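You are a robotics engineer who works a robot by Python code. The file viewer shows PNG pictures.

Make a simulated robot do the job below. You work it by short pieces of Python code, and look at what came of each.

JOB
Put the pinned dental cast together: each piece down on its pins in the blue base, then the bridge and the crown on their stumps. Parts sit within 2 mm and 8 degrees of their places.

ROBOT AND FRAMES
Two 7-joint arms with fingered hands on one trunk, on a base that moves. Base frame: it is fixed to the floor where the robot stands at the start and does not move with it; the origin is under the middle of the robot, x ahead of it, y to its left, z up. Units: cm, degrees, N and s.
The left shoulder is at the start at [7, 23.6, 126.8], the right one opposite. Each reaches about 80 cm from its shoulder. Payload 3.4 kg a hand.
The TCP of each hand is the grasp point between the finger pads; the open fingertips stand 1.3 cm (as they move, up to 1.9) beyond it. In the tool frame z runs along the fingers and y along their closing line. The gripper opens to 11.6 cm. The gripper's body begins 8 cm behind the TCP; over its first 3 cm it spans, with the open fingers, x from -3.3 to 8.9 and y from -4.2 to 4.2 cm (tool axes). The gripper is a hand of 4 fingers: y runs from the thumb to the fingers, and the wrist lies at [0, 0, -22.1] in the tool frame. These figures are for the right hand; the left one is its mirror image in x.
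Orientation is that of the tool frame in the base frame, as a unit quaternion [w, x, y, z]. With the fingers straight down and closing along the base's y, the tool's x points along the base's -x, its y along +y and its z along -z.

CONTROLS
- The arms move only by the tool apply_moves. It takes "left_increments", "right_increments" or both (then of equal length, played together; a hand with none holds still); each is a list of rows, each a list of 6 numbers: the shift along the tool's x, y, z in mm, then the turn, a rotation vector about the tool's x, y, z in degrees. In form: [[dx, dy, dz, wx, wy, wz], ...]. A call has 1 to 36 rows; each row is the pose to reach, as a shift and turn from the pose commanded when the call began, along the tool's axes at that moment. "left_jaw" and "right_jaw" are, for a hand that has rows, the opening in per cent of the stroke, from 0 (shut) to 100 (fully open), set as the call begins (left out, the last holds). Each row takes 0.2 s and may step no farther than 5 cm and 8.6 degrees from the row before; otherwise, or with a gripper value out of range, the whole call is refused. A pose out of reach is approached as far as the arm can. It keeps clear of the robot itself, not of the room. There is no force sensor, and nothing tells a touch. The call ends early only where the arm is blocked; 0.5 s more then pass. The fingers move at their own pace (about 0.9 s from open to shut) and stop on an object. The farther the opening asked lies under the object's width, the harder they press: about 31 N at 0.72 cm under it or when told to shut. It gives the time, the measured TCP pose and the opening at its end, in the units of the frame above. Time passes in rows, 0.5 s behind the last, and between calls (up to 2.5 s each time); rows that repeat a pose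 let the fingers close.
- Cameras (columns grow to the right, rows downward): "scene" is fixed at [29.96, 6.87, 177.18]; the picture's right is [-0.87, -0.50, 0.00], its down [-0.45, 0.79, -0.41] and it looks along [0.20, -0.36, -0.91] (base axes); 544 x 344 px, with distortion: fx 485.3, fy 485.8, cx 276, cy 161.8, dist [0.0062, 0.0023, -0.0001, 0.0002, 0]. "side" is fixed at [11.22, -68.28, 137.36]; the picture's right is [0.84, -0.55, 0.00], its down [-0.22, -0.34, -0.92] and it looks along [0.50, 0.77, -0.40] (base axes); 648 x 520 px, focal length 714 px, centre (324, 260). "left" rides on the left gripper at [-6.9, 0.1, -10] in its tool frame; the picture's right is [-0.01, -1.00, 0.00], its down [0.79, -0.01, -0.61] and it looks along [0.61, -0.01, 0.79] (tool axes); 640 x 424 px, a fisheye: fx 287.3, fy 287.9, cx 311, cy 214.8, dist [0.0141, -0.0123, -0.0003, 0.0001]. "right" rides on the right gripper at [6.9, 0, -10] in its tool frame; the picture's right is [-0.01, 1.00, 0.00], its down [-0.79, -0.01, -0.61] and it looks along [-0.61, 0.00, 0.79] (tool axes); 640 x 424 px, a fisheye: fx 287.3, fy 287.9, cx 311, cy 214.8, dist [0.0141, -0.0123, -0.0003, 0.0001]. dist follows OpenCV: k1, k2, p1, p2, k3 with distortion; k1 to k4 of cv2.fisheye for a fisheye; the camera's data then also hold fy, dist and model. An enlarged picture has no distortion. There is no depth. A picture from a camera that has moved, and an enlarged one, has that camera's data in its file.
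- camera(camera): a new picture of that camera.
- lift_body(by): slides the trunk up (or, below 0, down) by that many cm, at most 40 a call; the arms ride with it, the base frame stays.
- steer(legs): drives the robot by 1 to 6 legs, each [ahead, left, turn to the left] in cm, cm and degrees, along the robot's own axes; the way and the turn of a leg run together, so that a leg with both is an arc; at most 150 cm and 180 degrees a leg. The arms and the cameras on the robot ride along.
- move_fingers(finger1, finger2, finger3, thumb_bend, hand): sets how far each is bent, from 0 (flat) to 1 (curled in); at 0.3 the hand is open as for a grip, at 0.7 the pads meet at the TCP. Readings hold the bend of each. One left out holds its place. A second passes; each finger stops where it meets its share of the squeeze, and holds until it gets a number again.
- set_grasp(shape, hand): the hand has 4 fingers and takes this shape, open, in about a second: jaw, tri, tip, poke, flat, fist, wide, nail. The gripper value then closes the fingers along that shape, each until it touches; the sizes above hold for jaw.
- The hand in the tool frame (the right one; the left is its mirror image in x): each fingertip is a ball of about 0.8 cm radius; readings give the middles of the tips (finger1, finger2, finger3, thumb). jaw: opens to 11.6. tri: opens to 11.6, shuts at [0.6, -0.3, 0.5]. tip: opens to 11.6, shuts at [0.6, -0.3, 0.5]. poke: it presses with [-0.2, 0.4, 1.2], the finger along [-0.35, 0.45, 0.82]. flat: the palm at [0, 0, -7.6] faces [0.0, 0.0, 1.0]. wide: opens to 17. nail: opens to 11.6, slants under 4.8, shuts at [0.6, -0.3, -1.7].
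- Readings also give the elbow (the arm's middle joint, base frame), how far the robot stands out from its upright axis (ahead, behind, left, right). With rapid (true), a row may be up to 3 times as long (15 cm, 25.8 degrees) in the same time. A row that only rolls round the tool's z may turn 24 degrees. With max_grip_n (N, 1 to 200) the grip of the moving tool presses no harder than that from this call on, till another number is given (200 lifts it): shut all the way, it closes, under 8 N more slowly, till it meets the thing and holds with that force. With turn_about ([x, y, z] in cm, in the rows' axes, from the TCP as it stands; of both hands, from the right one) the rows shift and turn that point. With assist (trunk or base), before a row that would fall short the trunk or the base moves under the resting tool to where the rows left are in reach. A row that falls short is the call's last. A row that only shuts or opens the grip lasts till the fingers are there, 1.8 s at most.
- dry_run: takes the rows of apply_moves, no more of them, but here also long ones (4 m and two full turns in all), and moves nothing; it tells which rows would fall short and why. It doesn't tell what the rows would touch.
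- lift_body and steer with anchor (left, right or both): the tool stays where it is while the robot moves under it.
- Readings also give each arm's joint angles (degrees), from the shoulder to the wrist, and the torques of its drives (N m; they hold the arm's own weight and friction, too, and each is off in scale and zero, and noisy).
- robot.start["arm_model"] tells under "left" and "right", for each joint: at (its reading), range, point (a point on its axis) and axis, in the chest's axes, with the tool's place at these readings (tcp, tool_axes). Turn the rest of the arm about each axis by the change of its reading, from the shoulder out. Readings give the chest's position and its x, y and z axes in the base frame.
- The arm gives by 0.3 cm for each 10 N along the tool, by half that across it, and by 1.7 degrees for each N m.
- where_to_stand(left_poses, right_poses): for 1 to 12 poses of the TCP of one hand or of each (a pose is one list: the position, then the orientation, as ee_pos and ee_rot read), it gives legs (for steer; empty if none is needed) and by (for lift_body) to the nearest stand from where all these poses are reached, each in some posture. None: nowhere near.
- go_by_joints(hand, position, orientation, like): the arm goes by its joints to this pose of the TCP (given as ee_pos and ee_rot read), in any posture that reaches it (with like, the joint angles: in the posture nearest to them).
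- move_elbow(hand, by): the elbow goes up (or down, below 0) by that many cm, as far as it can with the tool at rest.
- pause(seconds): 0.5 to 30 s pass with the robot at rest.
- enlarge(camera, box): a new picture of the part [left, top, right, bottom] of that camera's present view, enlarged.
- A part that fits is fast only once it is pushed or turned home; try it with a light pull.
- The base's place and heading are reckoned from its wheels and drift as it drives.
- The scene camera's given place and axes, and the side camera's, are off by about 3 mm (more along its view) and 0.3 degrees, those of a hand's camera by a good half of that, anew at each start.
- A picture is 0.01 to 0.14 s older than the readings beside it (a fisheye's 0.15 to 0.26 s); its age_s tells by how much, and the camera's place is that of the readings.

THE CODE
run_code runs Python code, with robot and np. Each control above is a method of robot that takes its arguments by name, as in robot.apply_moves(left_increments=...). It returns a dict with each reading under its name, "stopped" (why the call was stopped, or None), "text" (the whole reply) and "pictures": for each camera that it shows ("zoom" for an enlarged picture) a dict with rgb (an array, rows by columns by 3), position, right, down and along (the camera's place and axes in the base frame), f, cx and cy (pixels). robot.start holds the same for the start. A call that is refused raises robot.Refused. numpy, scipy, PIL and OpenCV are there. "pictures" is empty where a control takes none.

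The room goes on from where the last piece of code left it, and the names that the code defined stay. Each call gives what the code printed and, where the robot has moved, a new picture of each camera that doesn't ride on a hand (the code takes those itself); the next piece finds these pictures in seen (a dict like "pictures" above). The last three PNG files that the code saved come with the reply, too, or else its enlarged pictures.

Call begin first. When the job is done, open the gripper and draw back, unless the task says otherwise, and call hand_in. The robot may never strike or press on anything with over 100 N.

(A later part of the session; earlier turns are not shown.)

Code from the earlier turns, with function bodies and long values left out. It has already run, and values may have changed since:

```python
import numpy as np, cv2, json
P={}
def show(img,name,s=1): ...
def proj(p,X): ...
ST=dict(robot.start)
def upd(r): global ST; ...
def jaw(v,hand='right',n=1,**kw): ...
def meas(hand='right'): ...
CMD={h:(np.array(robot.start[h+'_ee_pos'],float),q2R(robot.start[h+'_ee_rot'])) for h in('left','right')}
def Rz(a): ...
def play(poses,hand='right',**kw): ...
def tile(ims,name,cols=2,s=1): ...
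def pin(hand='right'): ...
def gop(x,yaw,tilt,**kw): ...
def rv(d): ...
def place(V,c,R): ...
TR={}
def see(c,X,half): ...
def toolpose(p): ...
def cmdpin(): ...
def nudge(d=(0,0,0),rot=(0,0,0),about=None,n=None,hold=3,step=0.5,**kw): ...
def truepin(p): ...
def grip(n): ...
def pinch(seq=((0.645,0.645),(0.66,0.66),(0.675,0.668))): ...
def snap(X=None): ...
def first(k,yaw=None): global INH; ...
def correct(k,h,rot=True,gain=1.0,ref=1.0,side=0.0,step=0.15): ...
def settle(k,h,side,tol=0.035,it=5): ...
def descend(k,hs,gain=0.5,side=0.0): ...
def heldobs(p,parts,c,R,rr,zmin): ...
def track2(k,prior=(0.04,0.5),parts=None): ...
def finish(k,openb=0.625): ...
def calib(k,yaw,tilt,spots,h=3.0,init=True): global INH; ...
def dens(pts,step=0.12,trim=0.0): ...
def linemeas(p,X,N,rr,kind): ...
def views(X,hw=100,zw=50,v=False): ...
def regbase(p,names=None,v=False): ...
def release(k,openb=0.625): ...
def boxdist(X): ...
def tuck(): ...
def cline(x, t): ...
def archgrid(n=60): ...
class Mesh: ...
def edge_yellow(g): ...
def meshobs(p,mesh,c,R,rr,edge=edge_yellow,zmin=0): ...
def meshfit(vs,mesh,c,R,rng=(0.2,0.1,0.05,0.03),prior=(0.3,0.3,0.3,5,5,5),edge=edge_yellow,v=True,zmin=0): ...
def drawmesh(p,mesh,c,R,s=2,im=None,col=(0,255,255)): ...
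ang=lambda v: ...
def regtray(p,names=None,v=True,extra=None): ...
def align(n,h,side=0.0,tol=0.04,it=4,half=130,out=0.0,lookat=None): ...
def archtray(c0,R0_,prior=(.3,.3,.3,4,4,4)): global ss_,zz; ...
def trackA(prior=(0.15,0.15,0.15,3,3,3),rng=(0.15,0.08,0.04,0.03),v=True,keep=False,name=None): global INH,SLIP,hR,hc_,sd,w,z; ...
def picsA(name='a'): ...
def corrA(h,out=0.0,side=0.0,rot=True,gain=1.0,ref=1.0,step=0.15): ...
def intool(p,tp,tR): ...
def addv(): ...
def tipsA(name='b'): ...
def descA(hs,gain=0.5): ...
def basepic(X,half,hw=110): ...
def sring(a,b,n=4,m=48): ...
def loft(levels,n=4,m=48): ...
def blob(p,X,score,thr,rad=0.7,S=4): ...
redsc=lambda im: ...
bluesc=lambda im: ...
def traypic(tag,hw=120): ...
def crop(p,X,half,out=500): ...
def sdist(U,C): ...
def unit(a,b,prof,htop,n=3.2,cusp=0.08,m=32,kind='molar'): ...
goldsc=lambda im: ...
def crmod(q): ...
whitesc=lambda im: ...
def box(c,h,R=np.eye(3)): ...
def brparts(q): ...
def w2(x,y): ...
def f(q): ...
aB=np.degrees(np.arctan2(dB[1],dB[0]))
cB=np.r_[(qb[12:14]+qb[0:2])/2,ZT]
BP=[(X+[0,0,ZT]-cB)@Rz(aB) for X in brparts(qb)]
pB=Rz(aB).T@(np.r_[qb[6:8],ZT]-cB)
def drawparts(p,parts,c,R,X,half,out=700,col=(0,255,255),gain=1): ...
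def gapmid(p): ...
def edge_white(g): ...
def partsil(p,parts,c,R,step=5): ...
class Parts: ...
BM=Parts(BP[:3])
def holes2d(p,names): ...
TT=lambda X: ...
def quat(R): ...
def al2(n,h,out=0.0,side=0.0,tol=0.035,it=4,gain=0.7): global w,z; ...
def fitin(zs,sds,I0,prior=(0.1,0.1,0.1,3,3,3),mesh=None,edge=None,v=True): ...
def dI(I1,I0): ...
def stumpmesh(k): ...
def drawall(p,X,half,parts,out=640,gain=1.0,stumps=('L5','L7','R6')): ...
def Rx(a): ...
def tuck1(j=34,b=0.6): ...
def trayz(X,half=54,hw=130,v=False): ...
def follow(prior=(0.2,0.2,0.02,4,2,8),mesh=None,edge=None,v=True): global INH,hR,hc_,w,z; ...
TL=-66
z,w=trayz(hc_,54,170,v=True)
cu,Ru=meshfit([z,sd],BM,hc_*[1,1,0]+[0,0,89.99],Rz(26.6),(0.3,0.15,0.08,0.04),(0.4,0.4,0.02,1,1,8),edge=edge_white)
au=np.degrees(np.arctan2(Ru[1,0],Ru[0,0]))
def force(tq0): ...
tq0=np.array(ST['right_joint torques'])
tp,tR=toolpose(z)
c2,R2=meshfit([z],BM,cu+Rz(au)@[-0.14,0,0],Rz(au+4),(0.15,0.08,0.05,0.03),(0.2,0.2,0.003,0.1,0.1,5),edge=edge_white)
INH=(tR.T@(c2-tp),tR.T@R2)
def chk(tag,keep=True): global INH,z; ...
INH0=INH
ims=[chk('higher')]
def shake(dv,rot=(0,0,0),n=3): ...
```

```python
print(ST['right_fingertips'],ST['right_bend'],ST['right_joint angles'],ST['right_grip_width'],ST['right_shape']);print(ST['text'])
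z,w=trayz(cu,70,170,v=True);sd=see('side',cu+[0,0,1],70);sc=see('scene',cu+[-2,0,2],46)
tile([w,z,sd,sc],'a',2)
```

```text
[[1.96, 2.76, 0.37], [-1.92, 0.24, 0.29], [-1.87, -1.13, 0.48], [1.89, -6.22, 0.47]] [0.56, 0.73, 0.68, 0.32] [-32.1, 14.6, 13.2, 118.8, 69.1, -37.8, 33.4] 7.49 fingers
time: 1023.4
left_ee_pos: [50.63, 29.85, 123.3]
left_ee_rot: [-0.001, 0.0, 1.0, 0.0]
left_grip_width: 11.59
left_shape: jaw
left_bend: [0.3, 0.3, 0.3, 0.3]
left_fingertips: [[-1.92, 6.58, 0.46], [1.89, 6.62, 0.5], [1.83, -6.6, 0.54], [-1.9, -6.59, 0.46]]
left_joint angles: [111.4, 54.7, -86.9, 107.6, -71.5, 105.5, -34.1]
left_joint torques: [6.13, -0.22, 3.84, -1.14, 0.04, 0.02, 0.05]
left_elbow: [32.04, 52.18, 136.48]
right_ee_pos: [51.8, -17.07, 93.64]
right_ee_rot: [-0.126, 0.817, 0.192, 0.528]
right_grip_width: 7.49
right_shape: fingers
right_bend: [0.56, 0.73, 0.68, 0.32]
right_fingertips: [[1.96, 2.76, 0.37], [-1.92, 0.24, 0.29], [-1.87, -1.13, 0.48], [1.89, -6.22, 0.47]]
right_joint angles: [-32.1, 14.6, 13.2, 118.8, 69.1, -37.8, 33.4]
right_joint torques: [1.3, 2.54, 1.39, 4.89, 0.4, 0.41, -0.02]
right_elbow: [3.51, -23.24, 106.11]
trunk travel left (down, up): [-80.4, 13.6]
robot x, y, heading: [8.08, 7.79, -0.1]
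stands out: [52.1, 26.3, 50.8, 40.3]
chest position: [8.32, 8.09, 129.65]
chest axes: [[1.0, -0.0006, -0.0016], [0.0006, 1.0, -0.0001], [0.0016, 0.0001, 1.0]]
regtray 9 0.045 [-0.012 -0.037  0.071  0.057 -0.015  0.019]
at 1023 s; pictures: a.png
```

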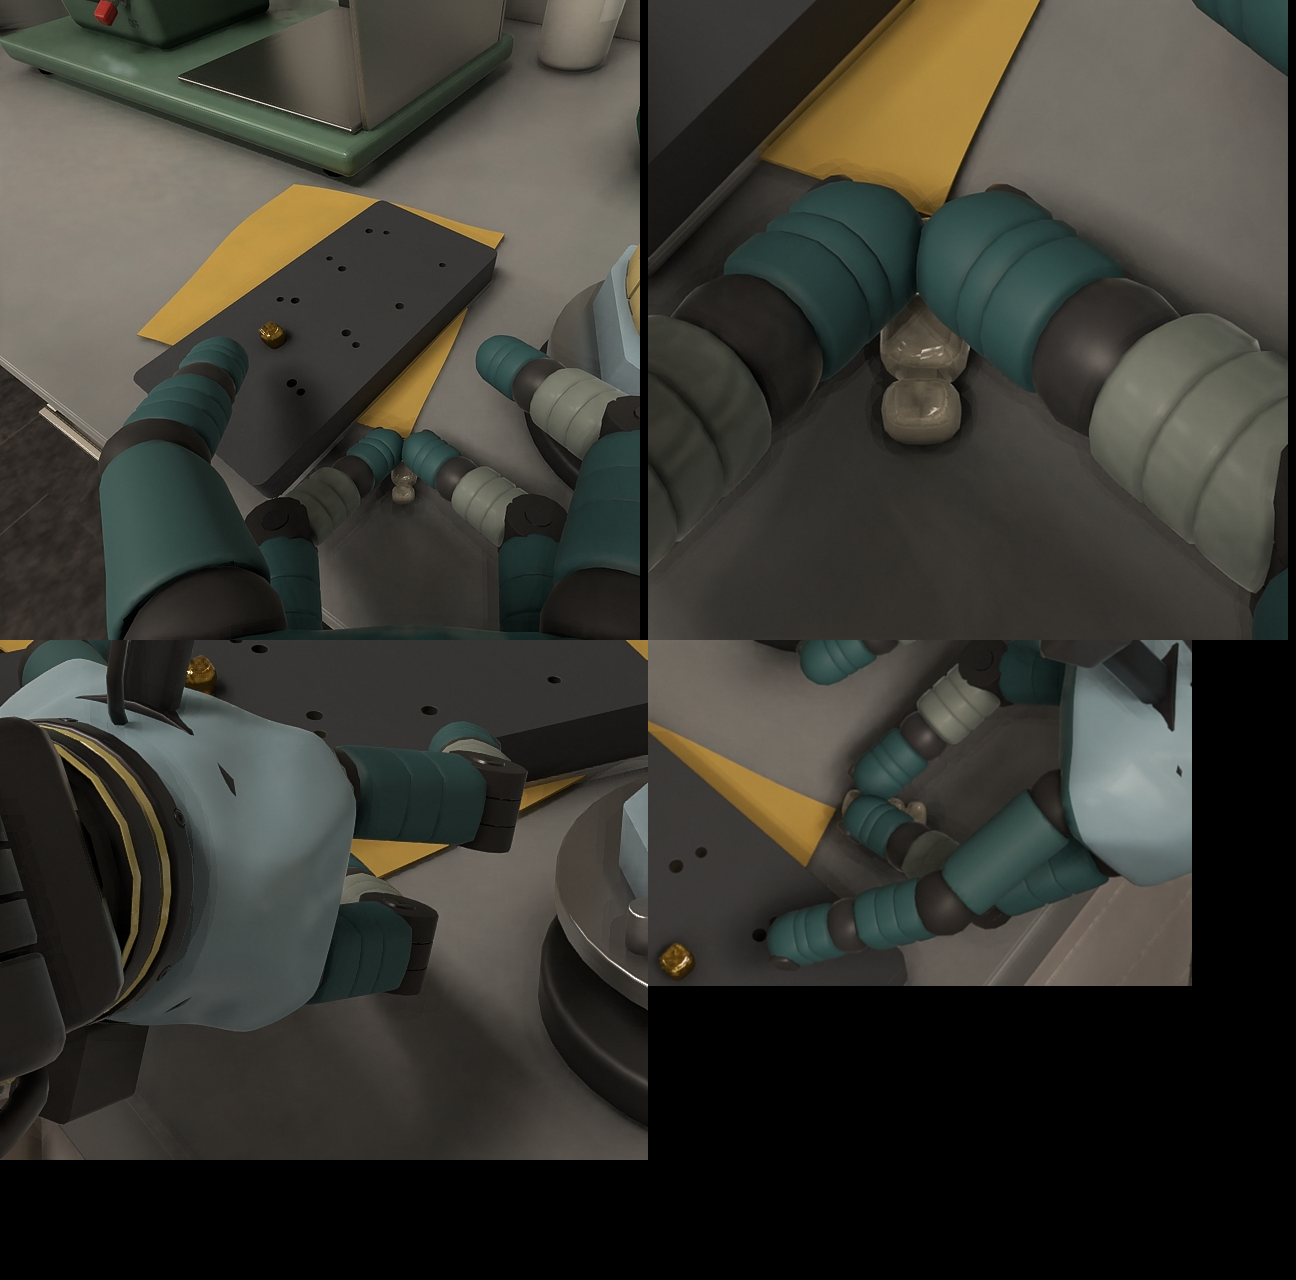

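```python
def ringdraw(p,X0,half,rings,out=900,gain=1.3):
    im,M=crop(p,X0,half,out);im=np.clip(im*gain,0,255).astype(np.uint8)
    for r in rings:
        for u in proj(p,r)@M[:,:2].T+M[:,2]: cv2.circle(im,tuple(u.round().astype(int)),2,(255,0,0),-1)
    return im
pon=place(BP[1],cB,Rz(aB));X0=pon.mean(0)
mids=[pon[[k*32+i for k in range(6)]] for i in(0,8,16,24)]
tile([ringdraw(P[n],X0,0.95,mids) for n in('br_yp','br_xp','br_sd','br_xm')],'a',2)
```

```text
at 1023 s; pictures: a.png
```

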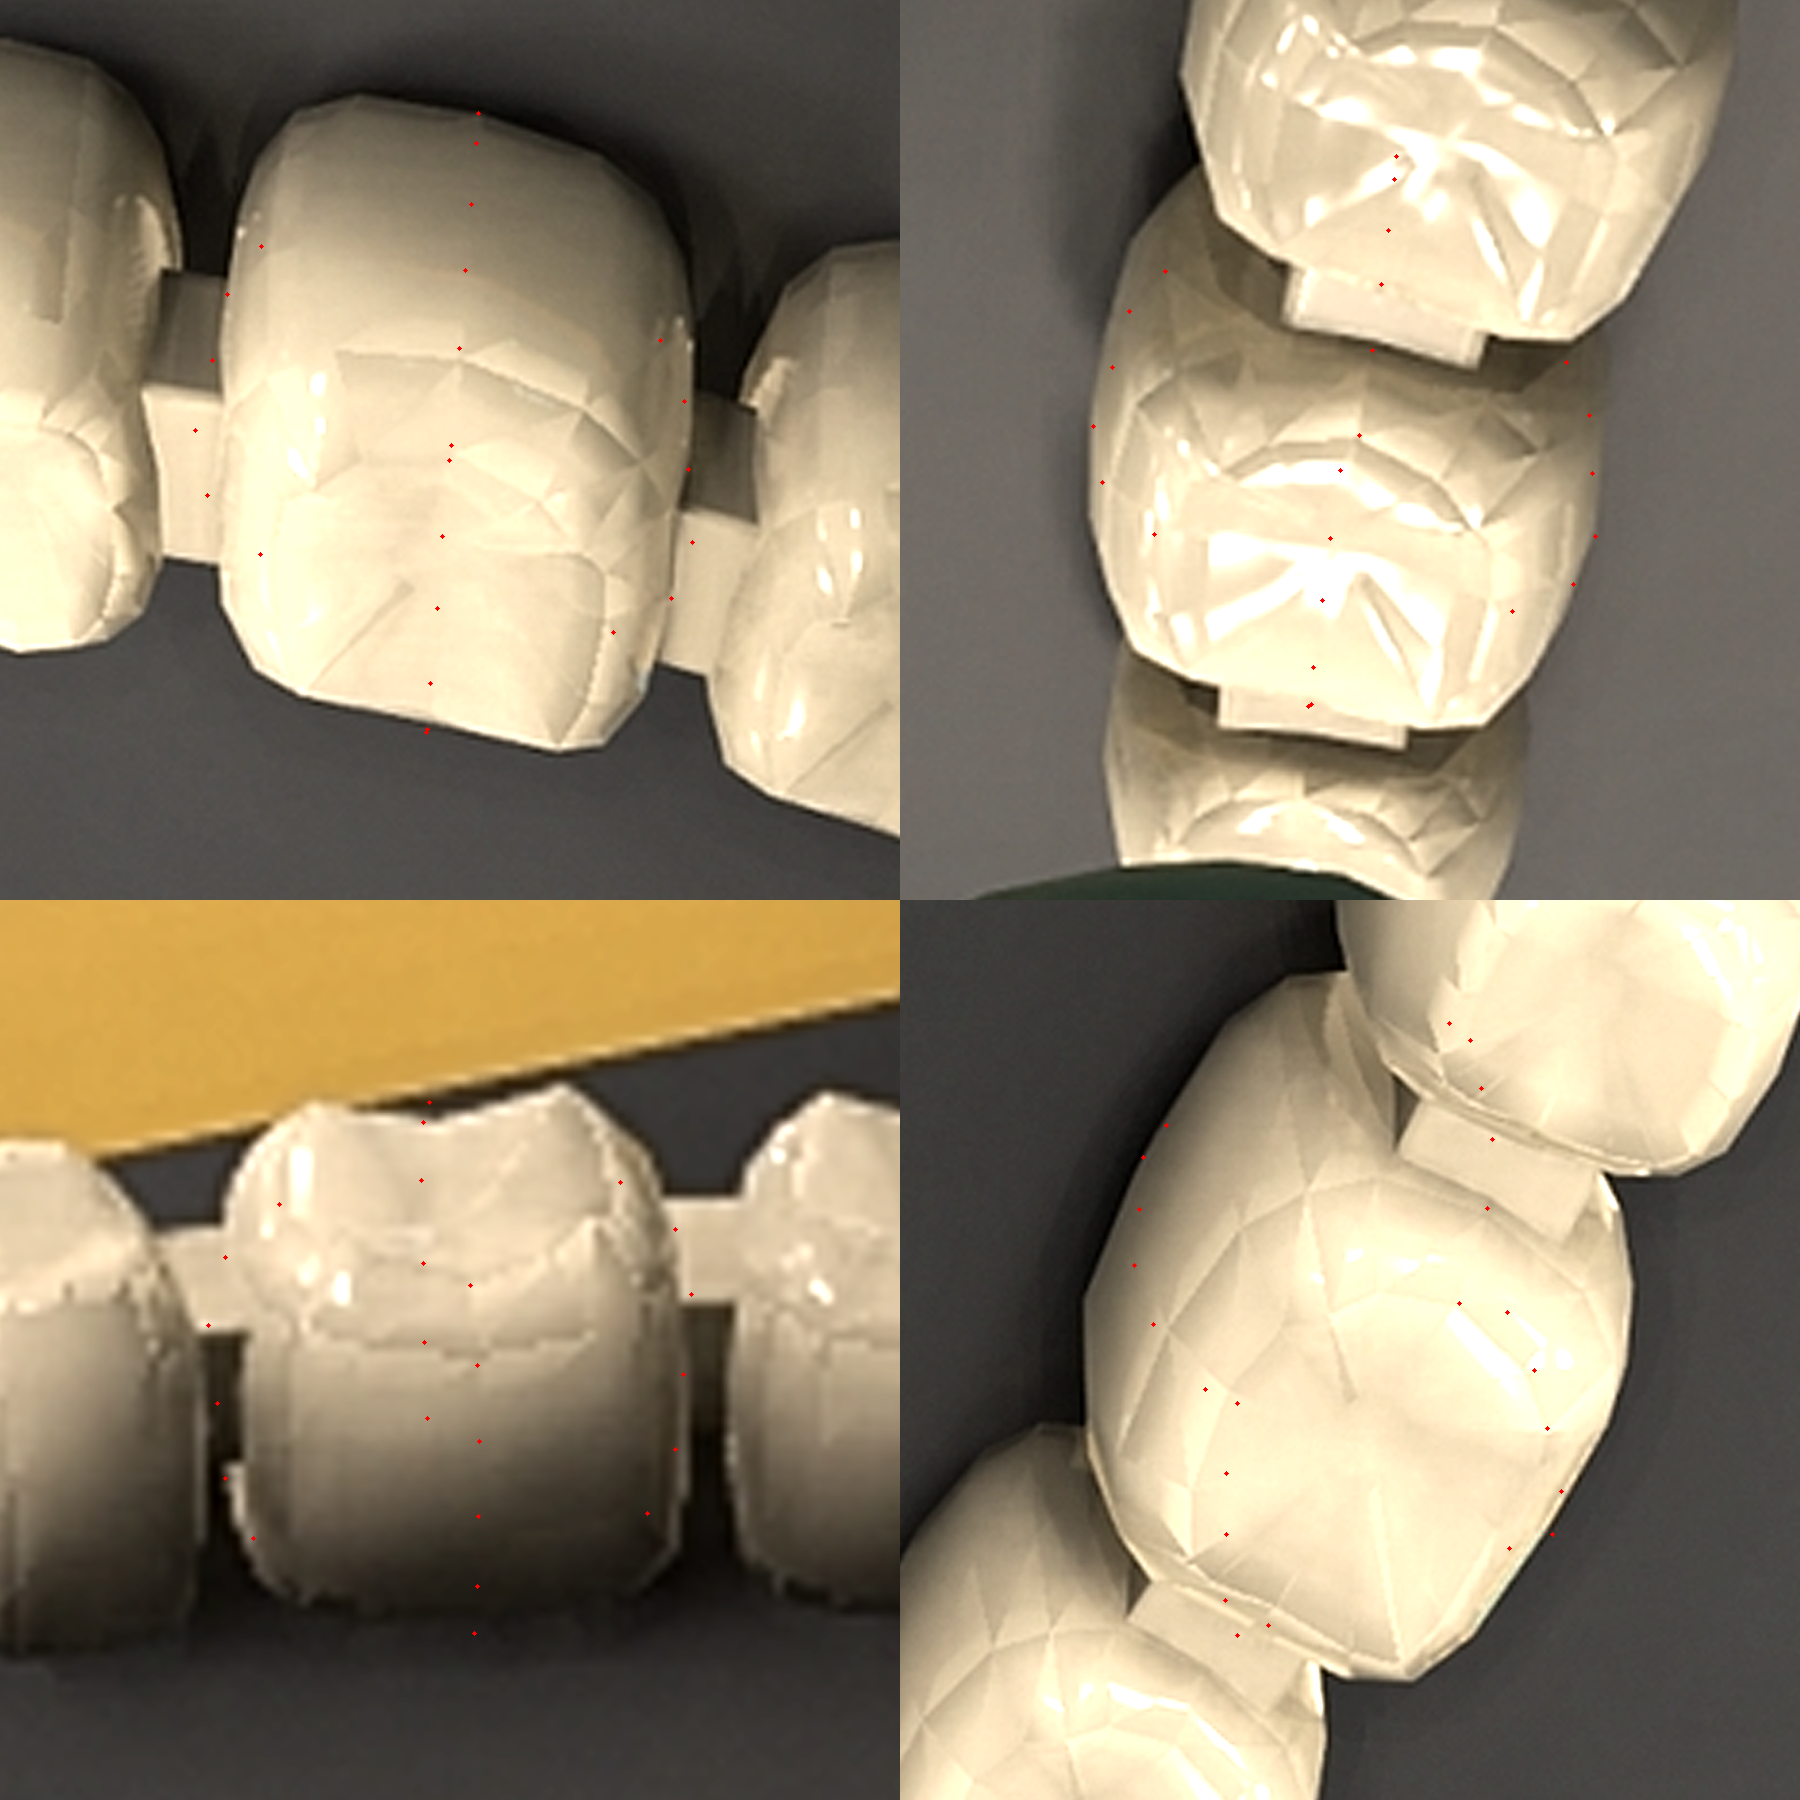

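```python
def fopen(b=0.635,n=4):
    for i in range(n):
        upd(robot.move_fingers(hand='right',finger2=b,finger3=b))
        if abs(ST['right_bend'][1]-b)<0.012 and abs(ST['right_bend'][2]-b)<0.012: break
    print('open',ST['right_fingertips'][1:3])
def findB(c0,a0,zs=90.0):
    global z,w,cu,Ru,au
    upd(robot.pause(seconds=0.8));z,w=trayz(c0,54,170)
    cu,Ru=meshfit([z],BM,np.r_[c0[:2],zs],Rz(a0),(0.4,0.25,0.12,0.06,0.03),(0.4,0.4,0.003,0.2,0.2,8),edge=edge_white);au=np.degrees(np.arctan2(Ru[1,0],Ru[0,0]));print('bridge',cu,au)
    TR['bridge']=(np.r_[(cu+Ru@pB)[:2],zs],au)
nudge((0,0,0.4),step=0.2);fopen(0.62)
findB(cu+Rz(au)@[-0.2,0.3,0],au)
show(drawparts(z,BP[:3],cu,Ru,cu,2.6,640),'a')
```

```text
open [[-1.94, 2.0, 0.47], [-1.91, -1.95, 0.38]]
meshfit [(168, 0.005, 0.008)]
bridge [ 50.961 -17.178  90.   ] 19.882118190791154
at 1027 s; pictures: scene, side, a.png
```

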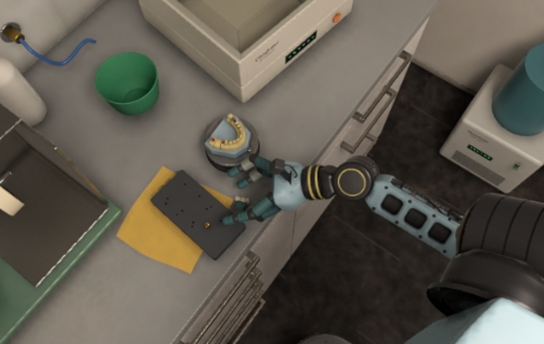

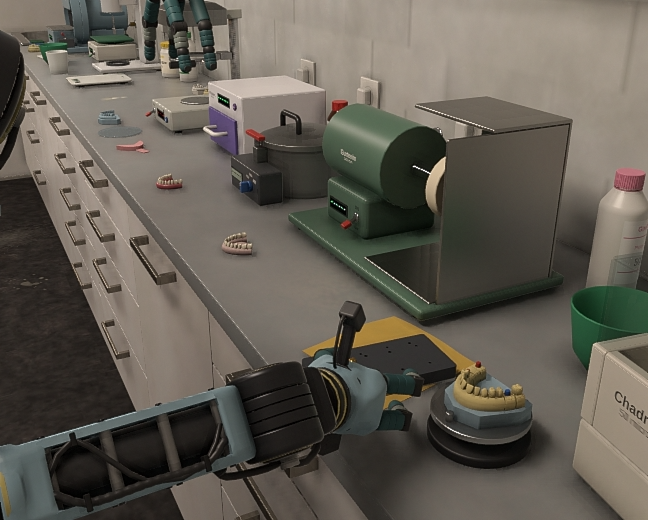

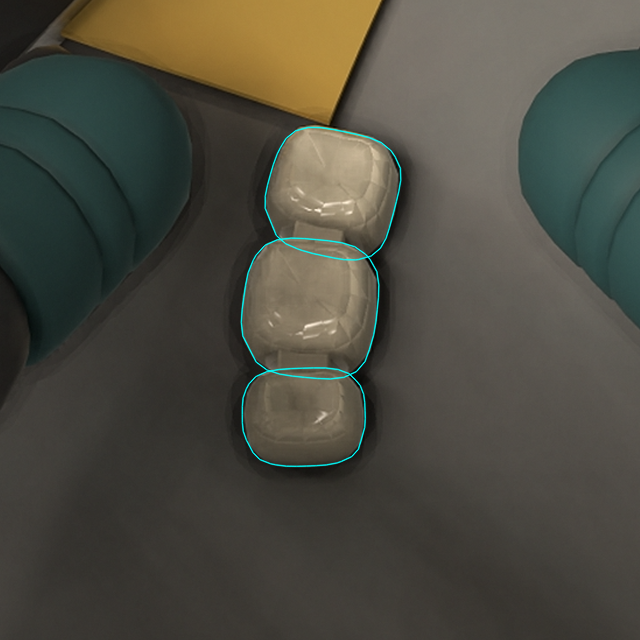

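```python
def feel(name,out=0.0,side=0.0,Fmin=1.0):
    global tq0
    d=al2(name,0.98,out=out,side=side,it=4);tq0=np.array(ST['right_joint torques']);a=TR[name][1]
    for i in range(6):
        nudge(Rz(a)@[-0.4*(d[0]-out),-0.4*(d[1]-side),-0.07]);d=al2(name,0,it=1);F=force(tq0);print('   F',F.round(1),np.round(gapmid(z),2))
        if F[2]>Fmin: break
    return d
gop(TR['bridge'][0]+[0,0,2.0],180+au,TL,step=0.3,hold=2)
upd(robot.move_fingers(hand='right',finger2=0.652,finger3=0.652))
d=al2('bridge',1.3,it=2);d=feel('bridge')
ims=[]
for b in(0.668,0.686):
    upd(robot.move_fingers(hand='right',finger2=b,finger3=b));d=al2('bridge',0,it=1);print('   ',b,'F',force(tq0).round(1),np.round(gapmid(z),2),ST['right_fingertips'][1:3])
    ims.append(drawparts(z,BP[:3],cu,Ru,cu+[0,0,.4],2.2,500))
tp,tR=toolpose(z);c2,R2=meshfit([z],BM,cu,Ru,(0.15,0.08,0.05,0.03),(0.2,0.2,0.003,0.1,0.1,5),edge=edge_white)
INH=(tR.T@(c2-tp),tR.T@R2);INH0=INH;print('pinch in bridge frame',R2.T@(truepin(z)-c2))
nudge((0,0,0.45),step=0.1);ims.append(chk('lifted'));tile(ims,'a',3)
```

```text
right at [ 51.3  -16.99  93.89] err [ 0.117  0.019 -0.041] [-0.189  0.265  0.22 ] q [-34.7, 8.3, 12.7, 122.7, 58.7, -34.7, 39.5]
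pinch in part frame [ 0.011 -0.011  1.988] read h 1.98 cmd 2.0 tq [0.73, 1.58, 0.87, 5.06, 0.31, 0.48, -0.02]
pinch in part frame [0.    0.039 1.301] read h 1.29 cmd 1.31 tq [0.67, 1.52, 0.87, 5.1, 0.32, 0.45, -0.02]
pinch in part frame [-0.002  0.039  1.303] read h 1.29 cmd 1.31 tq [0.75, 1.71, 0.86, 5.06, 0.32, 0.42, -0.02]
pinch in part frame [-0.009 -0.013  1.014] read h 0.97 cmd 0.99 tq [0.74, 1.52, 0.89, 5.05, 0.32, 0.45, -0.02]
pinch in part frame [-0.005 -0.038  0.972] read h 0.93 cmd 0.92 tq [0.68, 1.63, 0.85, 5.13, 0.33, 0.46, -0.04]
   F [ 0.3  0.  -0.3] [-0.79  0.81  0.01]
pinch in part frame [-0.012 -0.013  0.83 ] read h 0.76 cmd 0.85 tq [0.74, 1.64, 0.91, 5.04, 0.32, 0.45, -0.03]
   F [ 0.1  0.1 -0. ] [-0.8   0.81  0.01]
pinch in part frame [ 0.003 -0.038  0.805] read h 0.73 cmd 0.78 tq [-0.27, 1.2, 0.55, 4.67, 0.16, 0.34, -0.04]
   F [1.3 0.1 0.6] [-0.71  0.72  0.01]
pinch in part frame [0.055 0.012 0.765] read h 0.71 cmd 0.71 tq [-1.21, 1.22, 0.71, 3.65, -0.02, -0.05, -0.06]
   F [2.6 0.4 2.3] [-0.87  0.76 -0.05]
pinch in part frame [-0.063  0.029  0.843] read h 0.83 cmd 0.71 tq [-0.88, 1.52, 0.48, 2.83, -0.11, -0.16, -0.03]
    0.668 F [-0.3 -0.2  4.9] [-0.5   0.54  0.02] [[-1.89, 1.22, 0.64], [-1.91, -1.33, 0.51]]
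pinch in part frame [0.013 0.12  0.798] read h 0.73 cmd 0.71 tq [-0.75, 1.84, 1.37, 3.08, -0.16, 0.21, -0.04]
    0.686 F [0.3 1.6 3.8] [-0.17  0.42  0.13] [[-1.83, 1.18, 0.55], [-1.86, -1.05, 0.38]]
meshfit [(122, 0.005, 0.009)]
pinch in bridge frame [0.044 0.177 0.798]
lifted (array([-0.016,  0.084, -0.005]), array([-0.7, -0.4, -0.4])) [-0.005 -0.    -0.003] h 1.1
at 1050 s; pictures: scene, side, a.png
```

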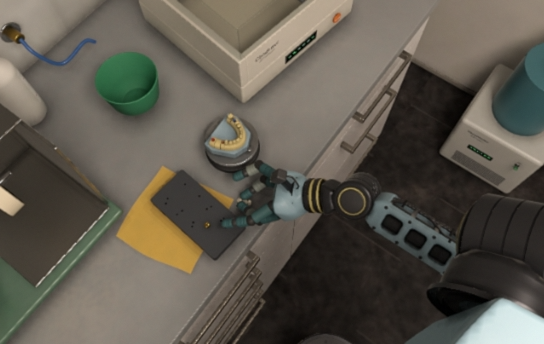

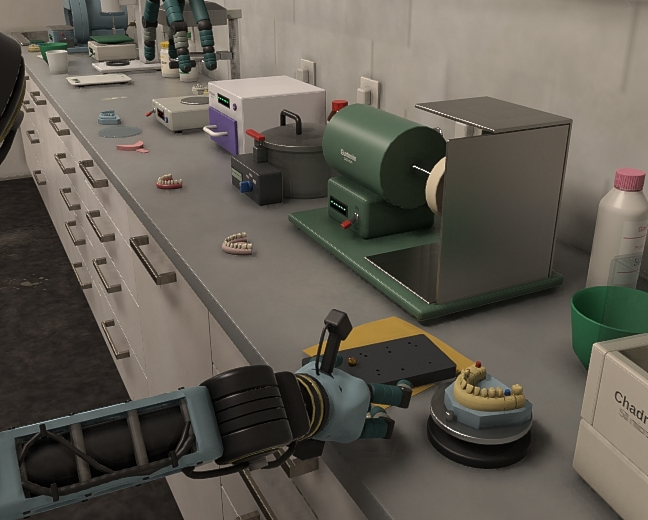

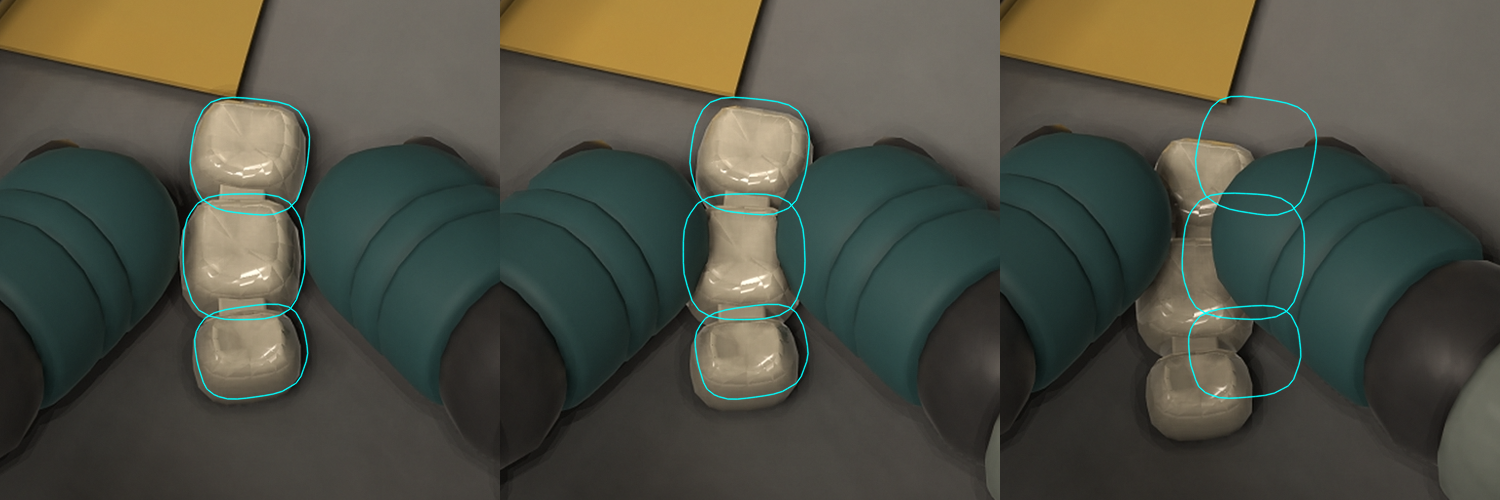

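```python
print(ST['right_fingertips'][1:3],ST['right_bend'])
fopen(0.62);nudge((0,0,0.9),step=0.3)
findB(cu+Rz(au)@[-0.25,0.3,0],au)
ims=[drawparts(z,BP[:3],cu,Ru,cu,2.2,500)]
gop(TR['bridge'][0]+[0,0,2.0],180+au,TL,step=0.3,hold=2)
upd(robot.move_fingers(hand='right',finger2=0.652,finger3=0.652))
d=al2('bridge',1.2,it=2);tq0=np.array(ST['right_joint torques']);d=al2('bridge',0.85,it=6,tol=0.025,gain=0.6);print('F',force(tq0).round(1),np.round(gapmid(z),2))
ims.append(drawparts(z,BP[:3],cu,Ru,cu,2.2,500));tile(ims,'a',2)
```

```text
[[-1.89, 0.79, 0.3], [-1.88, -1.09, 0.52]] [0.56, 0.71, 0.68, 0.32]
open [[-1.93, 1.9, 0.39], [-1.99, -2.0, 0.51]]
meshfit [(167, 0.006, 0.008)]
bridge [ 50.503 -17.197  90.   ] 18.30473623925328
right at [ 50.82 -17.14  93.9 ] err [ 0.091 -0.106 -0.031] [-0.136  0.047  0.276] q [-36.1, 6.9, 12.5, 123.7, 57.5, -33.4, 39.7]
pinch in part frame [-0.008  0.039  1.98 ] read h 1.96 cmd 2.0 tq [0.58, 1.43, 0.72, 5.1, 0.31, 0.51, -0.02]
pinch in part frame [-0.003 -0.012  1.177] read h 1.13 cmd 1.22 tq [0.52, 1.42, 0.75, 5.1, 0.31, 0.47, -0.02]
pinch in part frame [-0.002 -0.015  1.182] read h 1.13 cmd 1.22 tq [0.4, 1.51, 0.77, 5.1, 0.31, 0.46, -0.01]
pinch in part frame [-0.018  0.029  0.907] read h 0.95 cmd 0.89 tq [0.53, 1.62, 0.77, 5.1, 0.31, 0.45, -0.02]
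pinch in part frame [-0.016  0.007  0.863] read h 0.9 cmd 0.85 tq [0.52, 1.42, 0.77, 5.03, 0.31, 0.47, -0.02]
F [-0.1  0.   0.2] [-0.76  0.79  0.02]
at 1062 s; pictures: scene, side, a.png
```

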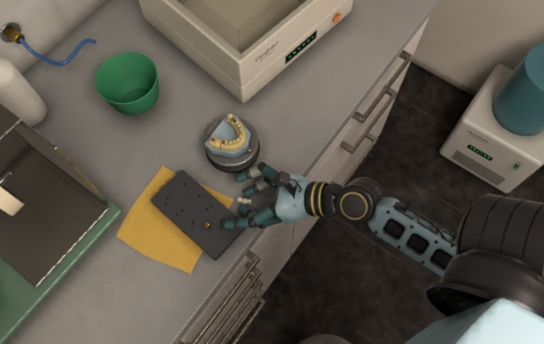

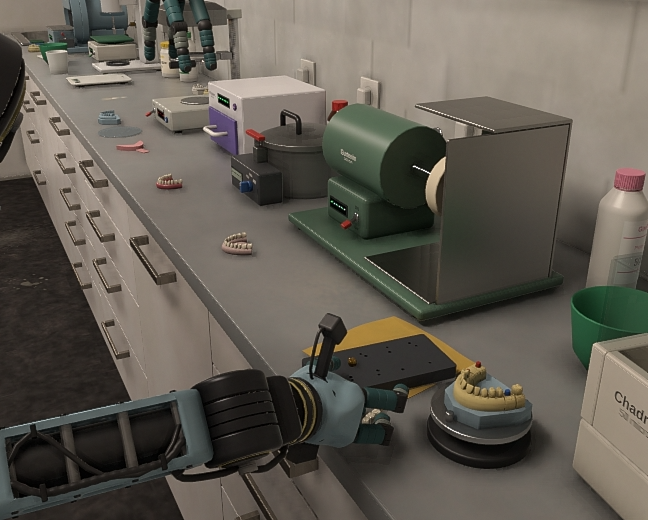

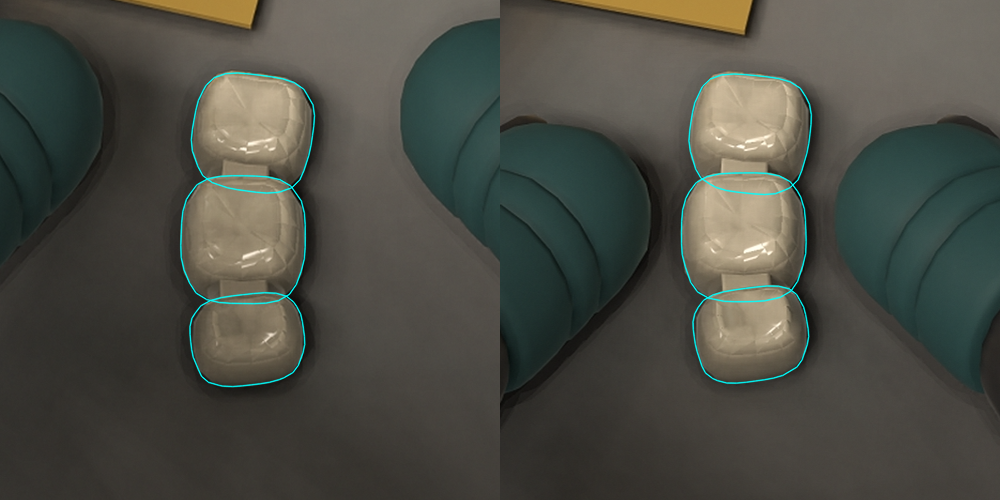

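```python
d=al2('bridge',0.845,out=0.53,side=-0.03,it=6,tol=0.025,gain=0.6);print('F',force(tq0).round(1),np.round(gapmid(z),2))
ims=[]
for b in(0.67,0.689):
    upd(robot.move_fingers(hand='right',finger2=b,finger3=b));d=al2('bridge',0,it=1);print('   ',b,'F',force(tq0).round(1),np.round(gapmid(z),2),ST['right_fingertips'][1:3])
ims.append(drawparts(z,BP[:3],cu,Ru,cu+[0,0,.4],2.2,500))
tp,tR=toolpose(z);c2,R2=meshfit([z],BM,cu,Ru,(0.15,0.08,0.05,0.03),(0.2,0.2,0.003,0.1,0.1,5),edge=edge_white)
INH=(tR.T@(c2-tp),tR.T@R2);INH0=INH;print('pinch in bridge frame',R2.T@(truepin(z)-c2))
ims.append(chk('down',False));nudge((0,0,0.4),step=0.1);ims.append(chk('lifted',False));tile(ims,'a',3)
```

```text
pinch in part frame [-0.013  0.007  0.863] read h 0.91 cmd 0.85 tq [0.42, 1.43, 0.76, 5.05, 0.31, 0.47, -0.02]
pinch in part frame [ 0.526 -0.032  0.817] read h 0.73 cmd 0.84 tq [0.3, 1.07, 0.54, 4.47, 0.18, 0.22, 0.01]
pinch in part frame [ 0.568 -0.057  0.85 ] read h 0.76 cmd 0.85 tq [0.67, 1.58, 0.74, 5.12, 0.31, 0.47, -0.02]
pinch in part frame [ 0.572 -0.056  0.846] read h 0.76 cmd 0.85 tq [0.74, 1.45, 0.7, 5.07, 0.31, 0.48, -0.02]
pinch in part frame [ 0.566 -0.057  0.848] read h 0.76 cmd 0.85 tq [0.86, 1.46, 0.71, 5.06, 0.29, 0.47, -0.02]
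pinch in part frame [ 0.569 -0.057  0.846] read h 0.76 cmd 0.85 tq [0.67, 1.47, 0.76, 5.08, 0.31, 0.47, -0.01]
F [-0.4 -0.1  0.2] [-0.72  0.75  0.01]
pinch in part frame [ 0.566 -0.059  0.851] read h 0.76 cmd 0.85 tq [0.74, 1.5, 0.77, 5.09, 0.31, 0.45, -0.01]
    0.67 F [-0.5 -0.1  0.2] [-0.44  0.46  0.01] [[-1.9, 1.17, 0.45], [-1.86, -1.22, 0.58]]
pinch in part frame [ 0.565 -0.058  0.849] read h 0.76 cmd 0.85 tq [0.71, 1.56, 0.73, 5.12, 0.3, 0.46, -0.02]
    0.689 F [-0.5 -0.1  0.2] [-0.37  0.4   0.02] [[-1.9, 1.17, 0.45], [-1.86, -1.22, 0.58]]
meshfit [(129, 0.006, 0.008)]
pinch in bridge frame [0.488 0.023 0.849]
down (array([ 0.042, -0.01 , -0.083]), array([-0.4, -2.1,  0.7])) [-0.37  0.41  0.02] h 0.76
lifted (array([ 0.029, -0.064, -0.336]), array([-0.8, -0.1,  2.7])) [-0.345  0.39   0.022] h 1.25
at 1078 s; pictures: scene, side, a.png
```

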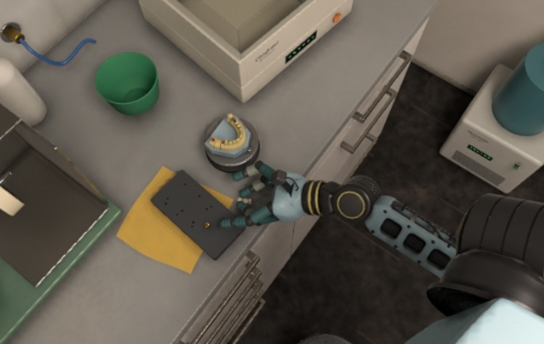

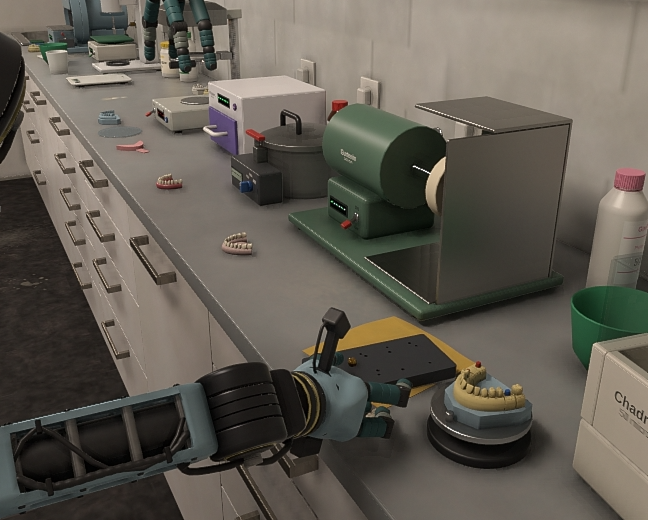

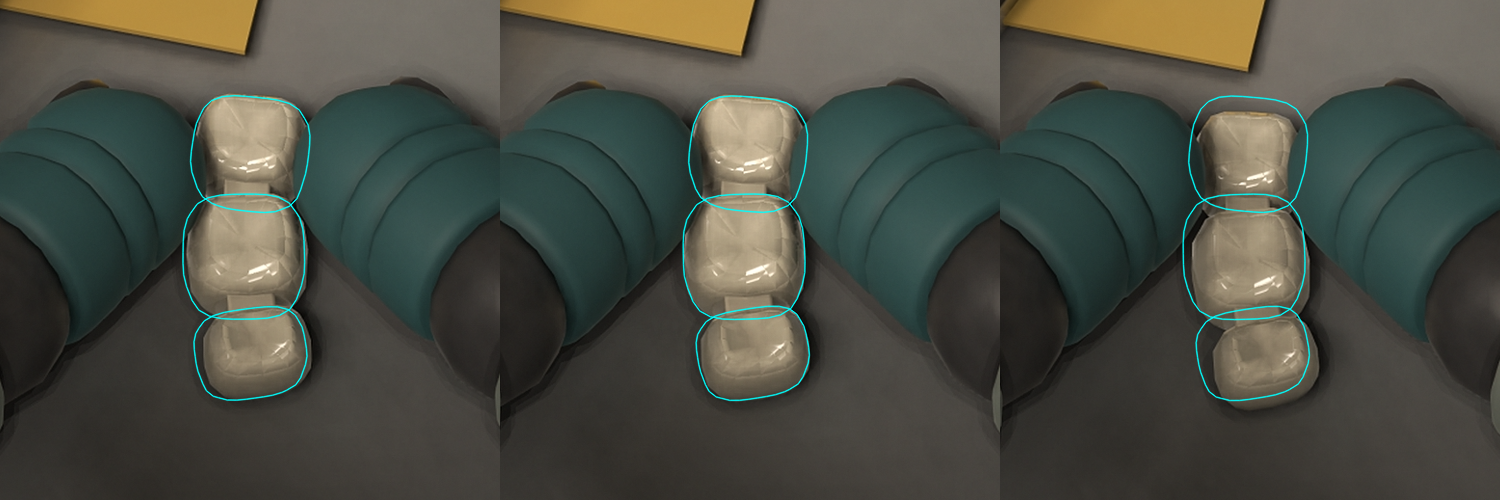

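```python
fopen(0.63);nudge((-0.5,0,5.0),step=0.6)
upd(robot.set_grasp(shape='jaw',hand='right'));jaw(16,n=5,max_grip_n=6);print(ST['right_fingertips'],ST['right_grip_width'])
gop(TR['bridge'][0]+[0,0,2.2],180+au,TL,step=0.6,hold=2)
findB(cu,au)
gop(TR['bridge'][0]+[0,0,2.0],180+au,TL,step=0.3,hold=2)
d=al2('bridge',1.2,it=2);tq0=np.array(ST['right_joint torques']);d=al2('bridge',0.84,it=6,tol=0.025,gain=0.6);print('F',force(tq0).round(1),np.round(gapmid(z),2))
tile([w,drawparts(z,BP[:3],cu,Ru,cu,2.2,640)],'a',2)
```

```text
open [[-1.87, 1.72, 0.47], [-2.0, -1.81, 0.46]]
[[1.85, 1.65, 0.47], [-1.9, 1.72, 0.46], [-1.84, -1.67, 0.48], [1.9, -1.7, 0.53]] 1.81
right at [ 50.85 -16.99  94.16] err [0.121 0.044 0.029] [-0.074  0.057  0.182] q [-36.1, 7.1, 12.5, 124.0, 57.1, -33.5, 40.3]
meshfit [(162, 0.007, 0.009)]
bridge [ 50.51  -17.224  90.   ] 22.612571784937348
right at [ 50.72 -17.12  93.9 ] err [-0.004 -0.075 -0.031] [-0.056  0.034 -0.098] q [-35.8, 11.6, 12.8, 122.4, 63.7, -34.3, 37.0]
pinch in part frame [-0.011  0.005  1.993] read h 1.99 cmd 2.0 tq [0.57, 1.93, 1.17, 4.99, 0.31, 0.47, -0.02]
pinch in part frame [-0.014 -0.011  1.22 ] read h 1.13 cmd 1.21 tq [0.73, 1.96, 1.11, 4.99, 0.33, 0.44, -0.04]
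pinch in part frame [-0.013 -0.011  1.219] read h 1.13 cmd 1.21 tq [0.71, 2.16, 1.13, 4.97, 0.33, 0.44, -0.03]
pinch in part frame [0.07  0.043 0.832] read h 0.85 cmd 0.83 tq [0.68, 2.14, 1.16, 4.98, 0.32, 0.44, -0.03]
pinch in part frame [-0.026 -0.001  0.88 ] read h 0.79 cmd 0.83 tq [0.66, 1.98, 1.22, 4.95, 0.32, 0.43, -0.03]
pinch in part frame [-0.034  0.016  0.819] read h 0.78 cmd 0.81 tq [0.59, 2.02, 1.17, 4.84, 0.29, 0.41, -0.03]
pinch in part frame [-0.034  0.016  0.818] read h 0.78 cmd 0.82 tq [0.56, 2.05, 1.18, 4.89, 0.3, 0.4, -0.03]
pinch in part frame [0.052 0.006 0.791] read h 0.7 cmd 0.83 tq [0.05, 2.33, 1.01, 4.63, 0.2, 0.27, -0.03]
F [1.3 0.3 0.4] [-0.93  0.94  0.  ]
at 1101 s; pictures: scene, side, a.png
```

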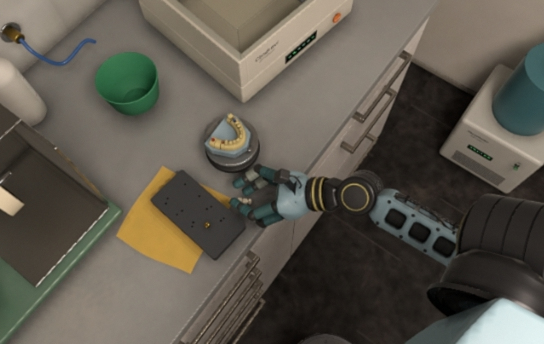

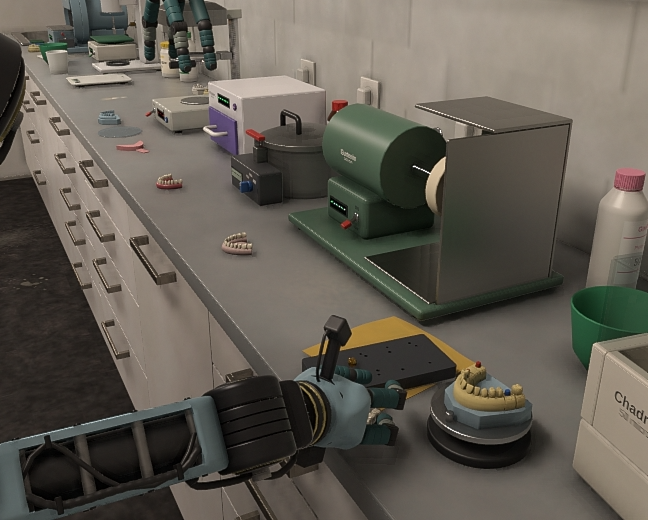

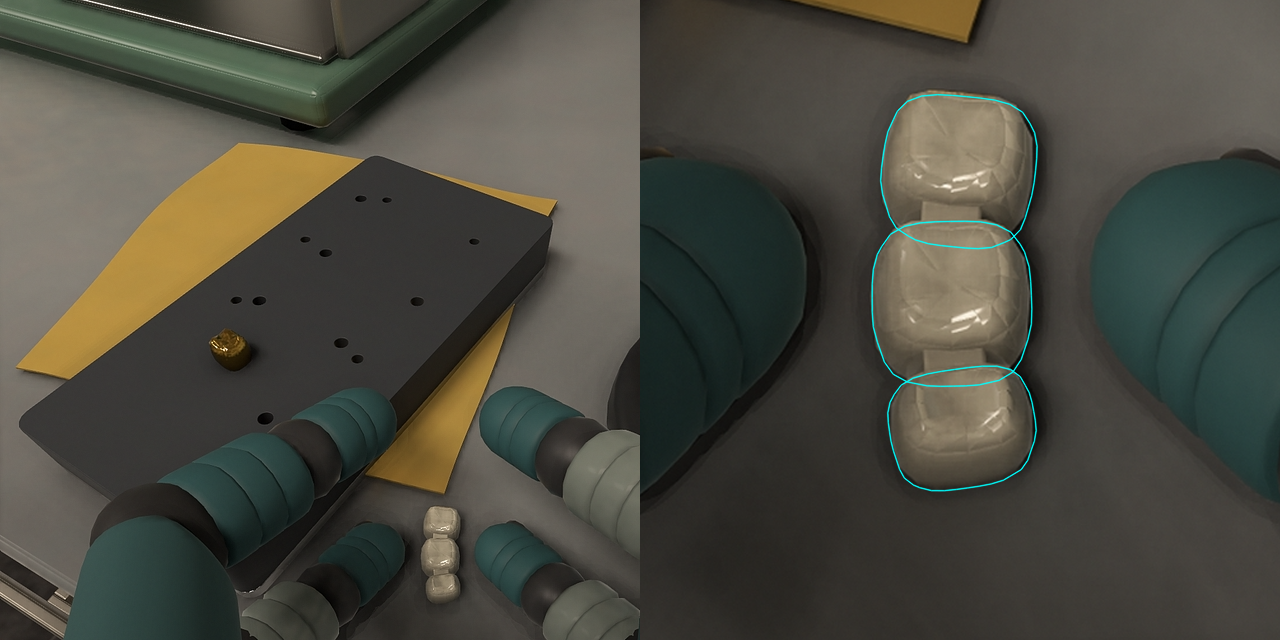

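```python
jaw(0,n=6,max_grip_n=5);d=al2('bridge',0,it=1);print('F',force(tq0).round(1),np.round(gapmid(z),2),ST['right_fingertips'],ST['right_grip_width'])
ims=[drawparts(z,BP[:3],cu,Ru,cu+[0,0,.4],2.2,500)]
tp,tR=toolpose(z);c2,R2=meshfit([z],BM,cu,Ru,(0.3,0.15,0.08,0.05,0.03),(0.3,0.3,0.003,0.1,0.1,5),edge=edge_white)
INH=(tR.T@(c2-tp),tR.T@R2);INH0=INH;print('pinch in bridge frame',R2.T@(truepin(z)-c2))
ims.append(chk('down',False));nudge((0,0,0.45),step=0.15);ims.append(chk('lifted',False));print(ST['right_fingertips']);tile(ims,'a',3)
```

```text
pinch in part frame [ 0.065 -0.002  0.814] read h 0.72 cmd 0.83 tq [-0.29, 2.01, 0.84, 3.98, 0.14, 0.03, -0.02]
F [ 1.1 -0.2  2. ] [-0.27  0.23 -0.02] [[1.8, 0.65, 0.43], [-1.89, 1.01, 0.52], [-1.93, -1.11, 0.54], [1.87, -0.6, 0.43]] 0.17
meshfit [(101, 0.006, 0.008)]
pinch in bridge frame [-0.001  0.029  0.814]
down (array([ 0.047,  0.006, -0.089]), array([ 0.5, -2. ,  0.1])) [-0.27   0.235 -0.018] h 0.72
lifted (array([-0.002,  0.006, -0.087]), array([ 0.3, -1.5, -0.8])) [-0.265  0.225 -0.02 ] h 1.15
[[1.8, 0.65, 0.43], [-1.89, 1.01, 0.52], [-1.93, -1.11, 0.54], [1.87, -0.6, 0.43]]
at 1107 s; pictures: scene, side, a.png
```

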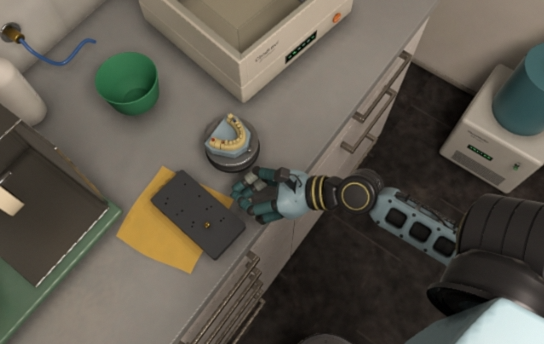

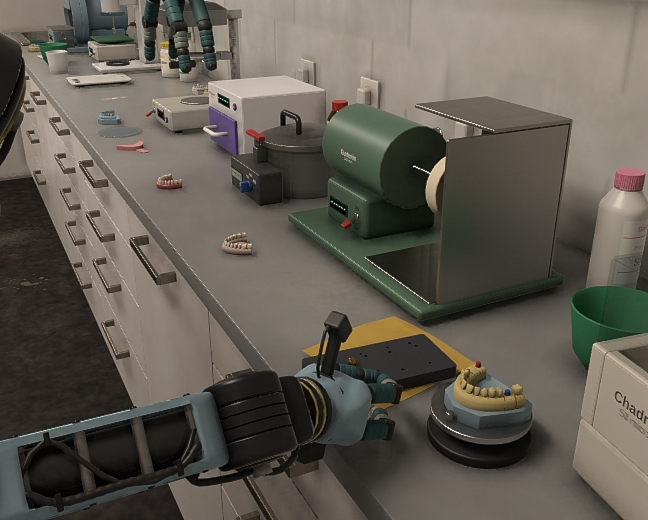

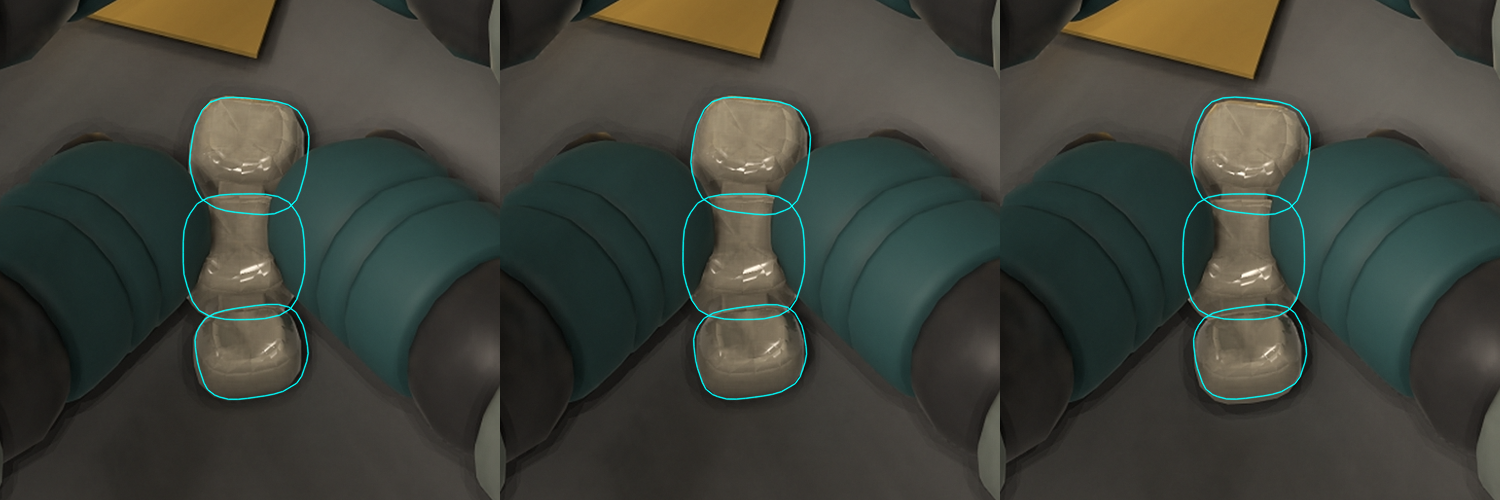

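```python
ims=[]
def held(): g=gapmid(z);return g[1]-g[0]>0.35
tests=[('slow +5',lambda:nudge(rot=(0,0,5),n=8)),('slow -10',lambda:nudge(rot=(0,0,-10),n=12)),('back',lambda:nudge(rot=(0,0,5),n=3)),('yaw shake',lambda:shake((0,0,0),(0,0,3))),('side',lambda:shake(Rz(au)@[0,0.5,0])),('yaw shake 2',lambda:shake((0,0,0),(0,0,4),n=5))]
for t,f in tests:
    f();ims.append(chk(t,False))
    if not held(): break
tile(ims,'a',3);print(ST['right_fingertips'])
```

```text
slow +5 (array([-0.011,  0.005, -0.112]), array([-0. , -1.3, -1.6])) [-0.27  0.21 -0.03] h 1.2
slow -10 (array([0.04 , 0.039, 0.012]), array([ 0.4,  0.4, -0.7])) [-0.005 -0.    -0.003] h 1.25
[[1.8, 0.65, 0.43], [-1.91, 0.46, 0.33], [-1.88, -0.56, 0.3], [1.87, -0.6, 0.43]]
at 1113 s; pictures: scene, side, a.png
```

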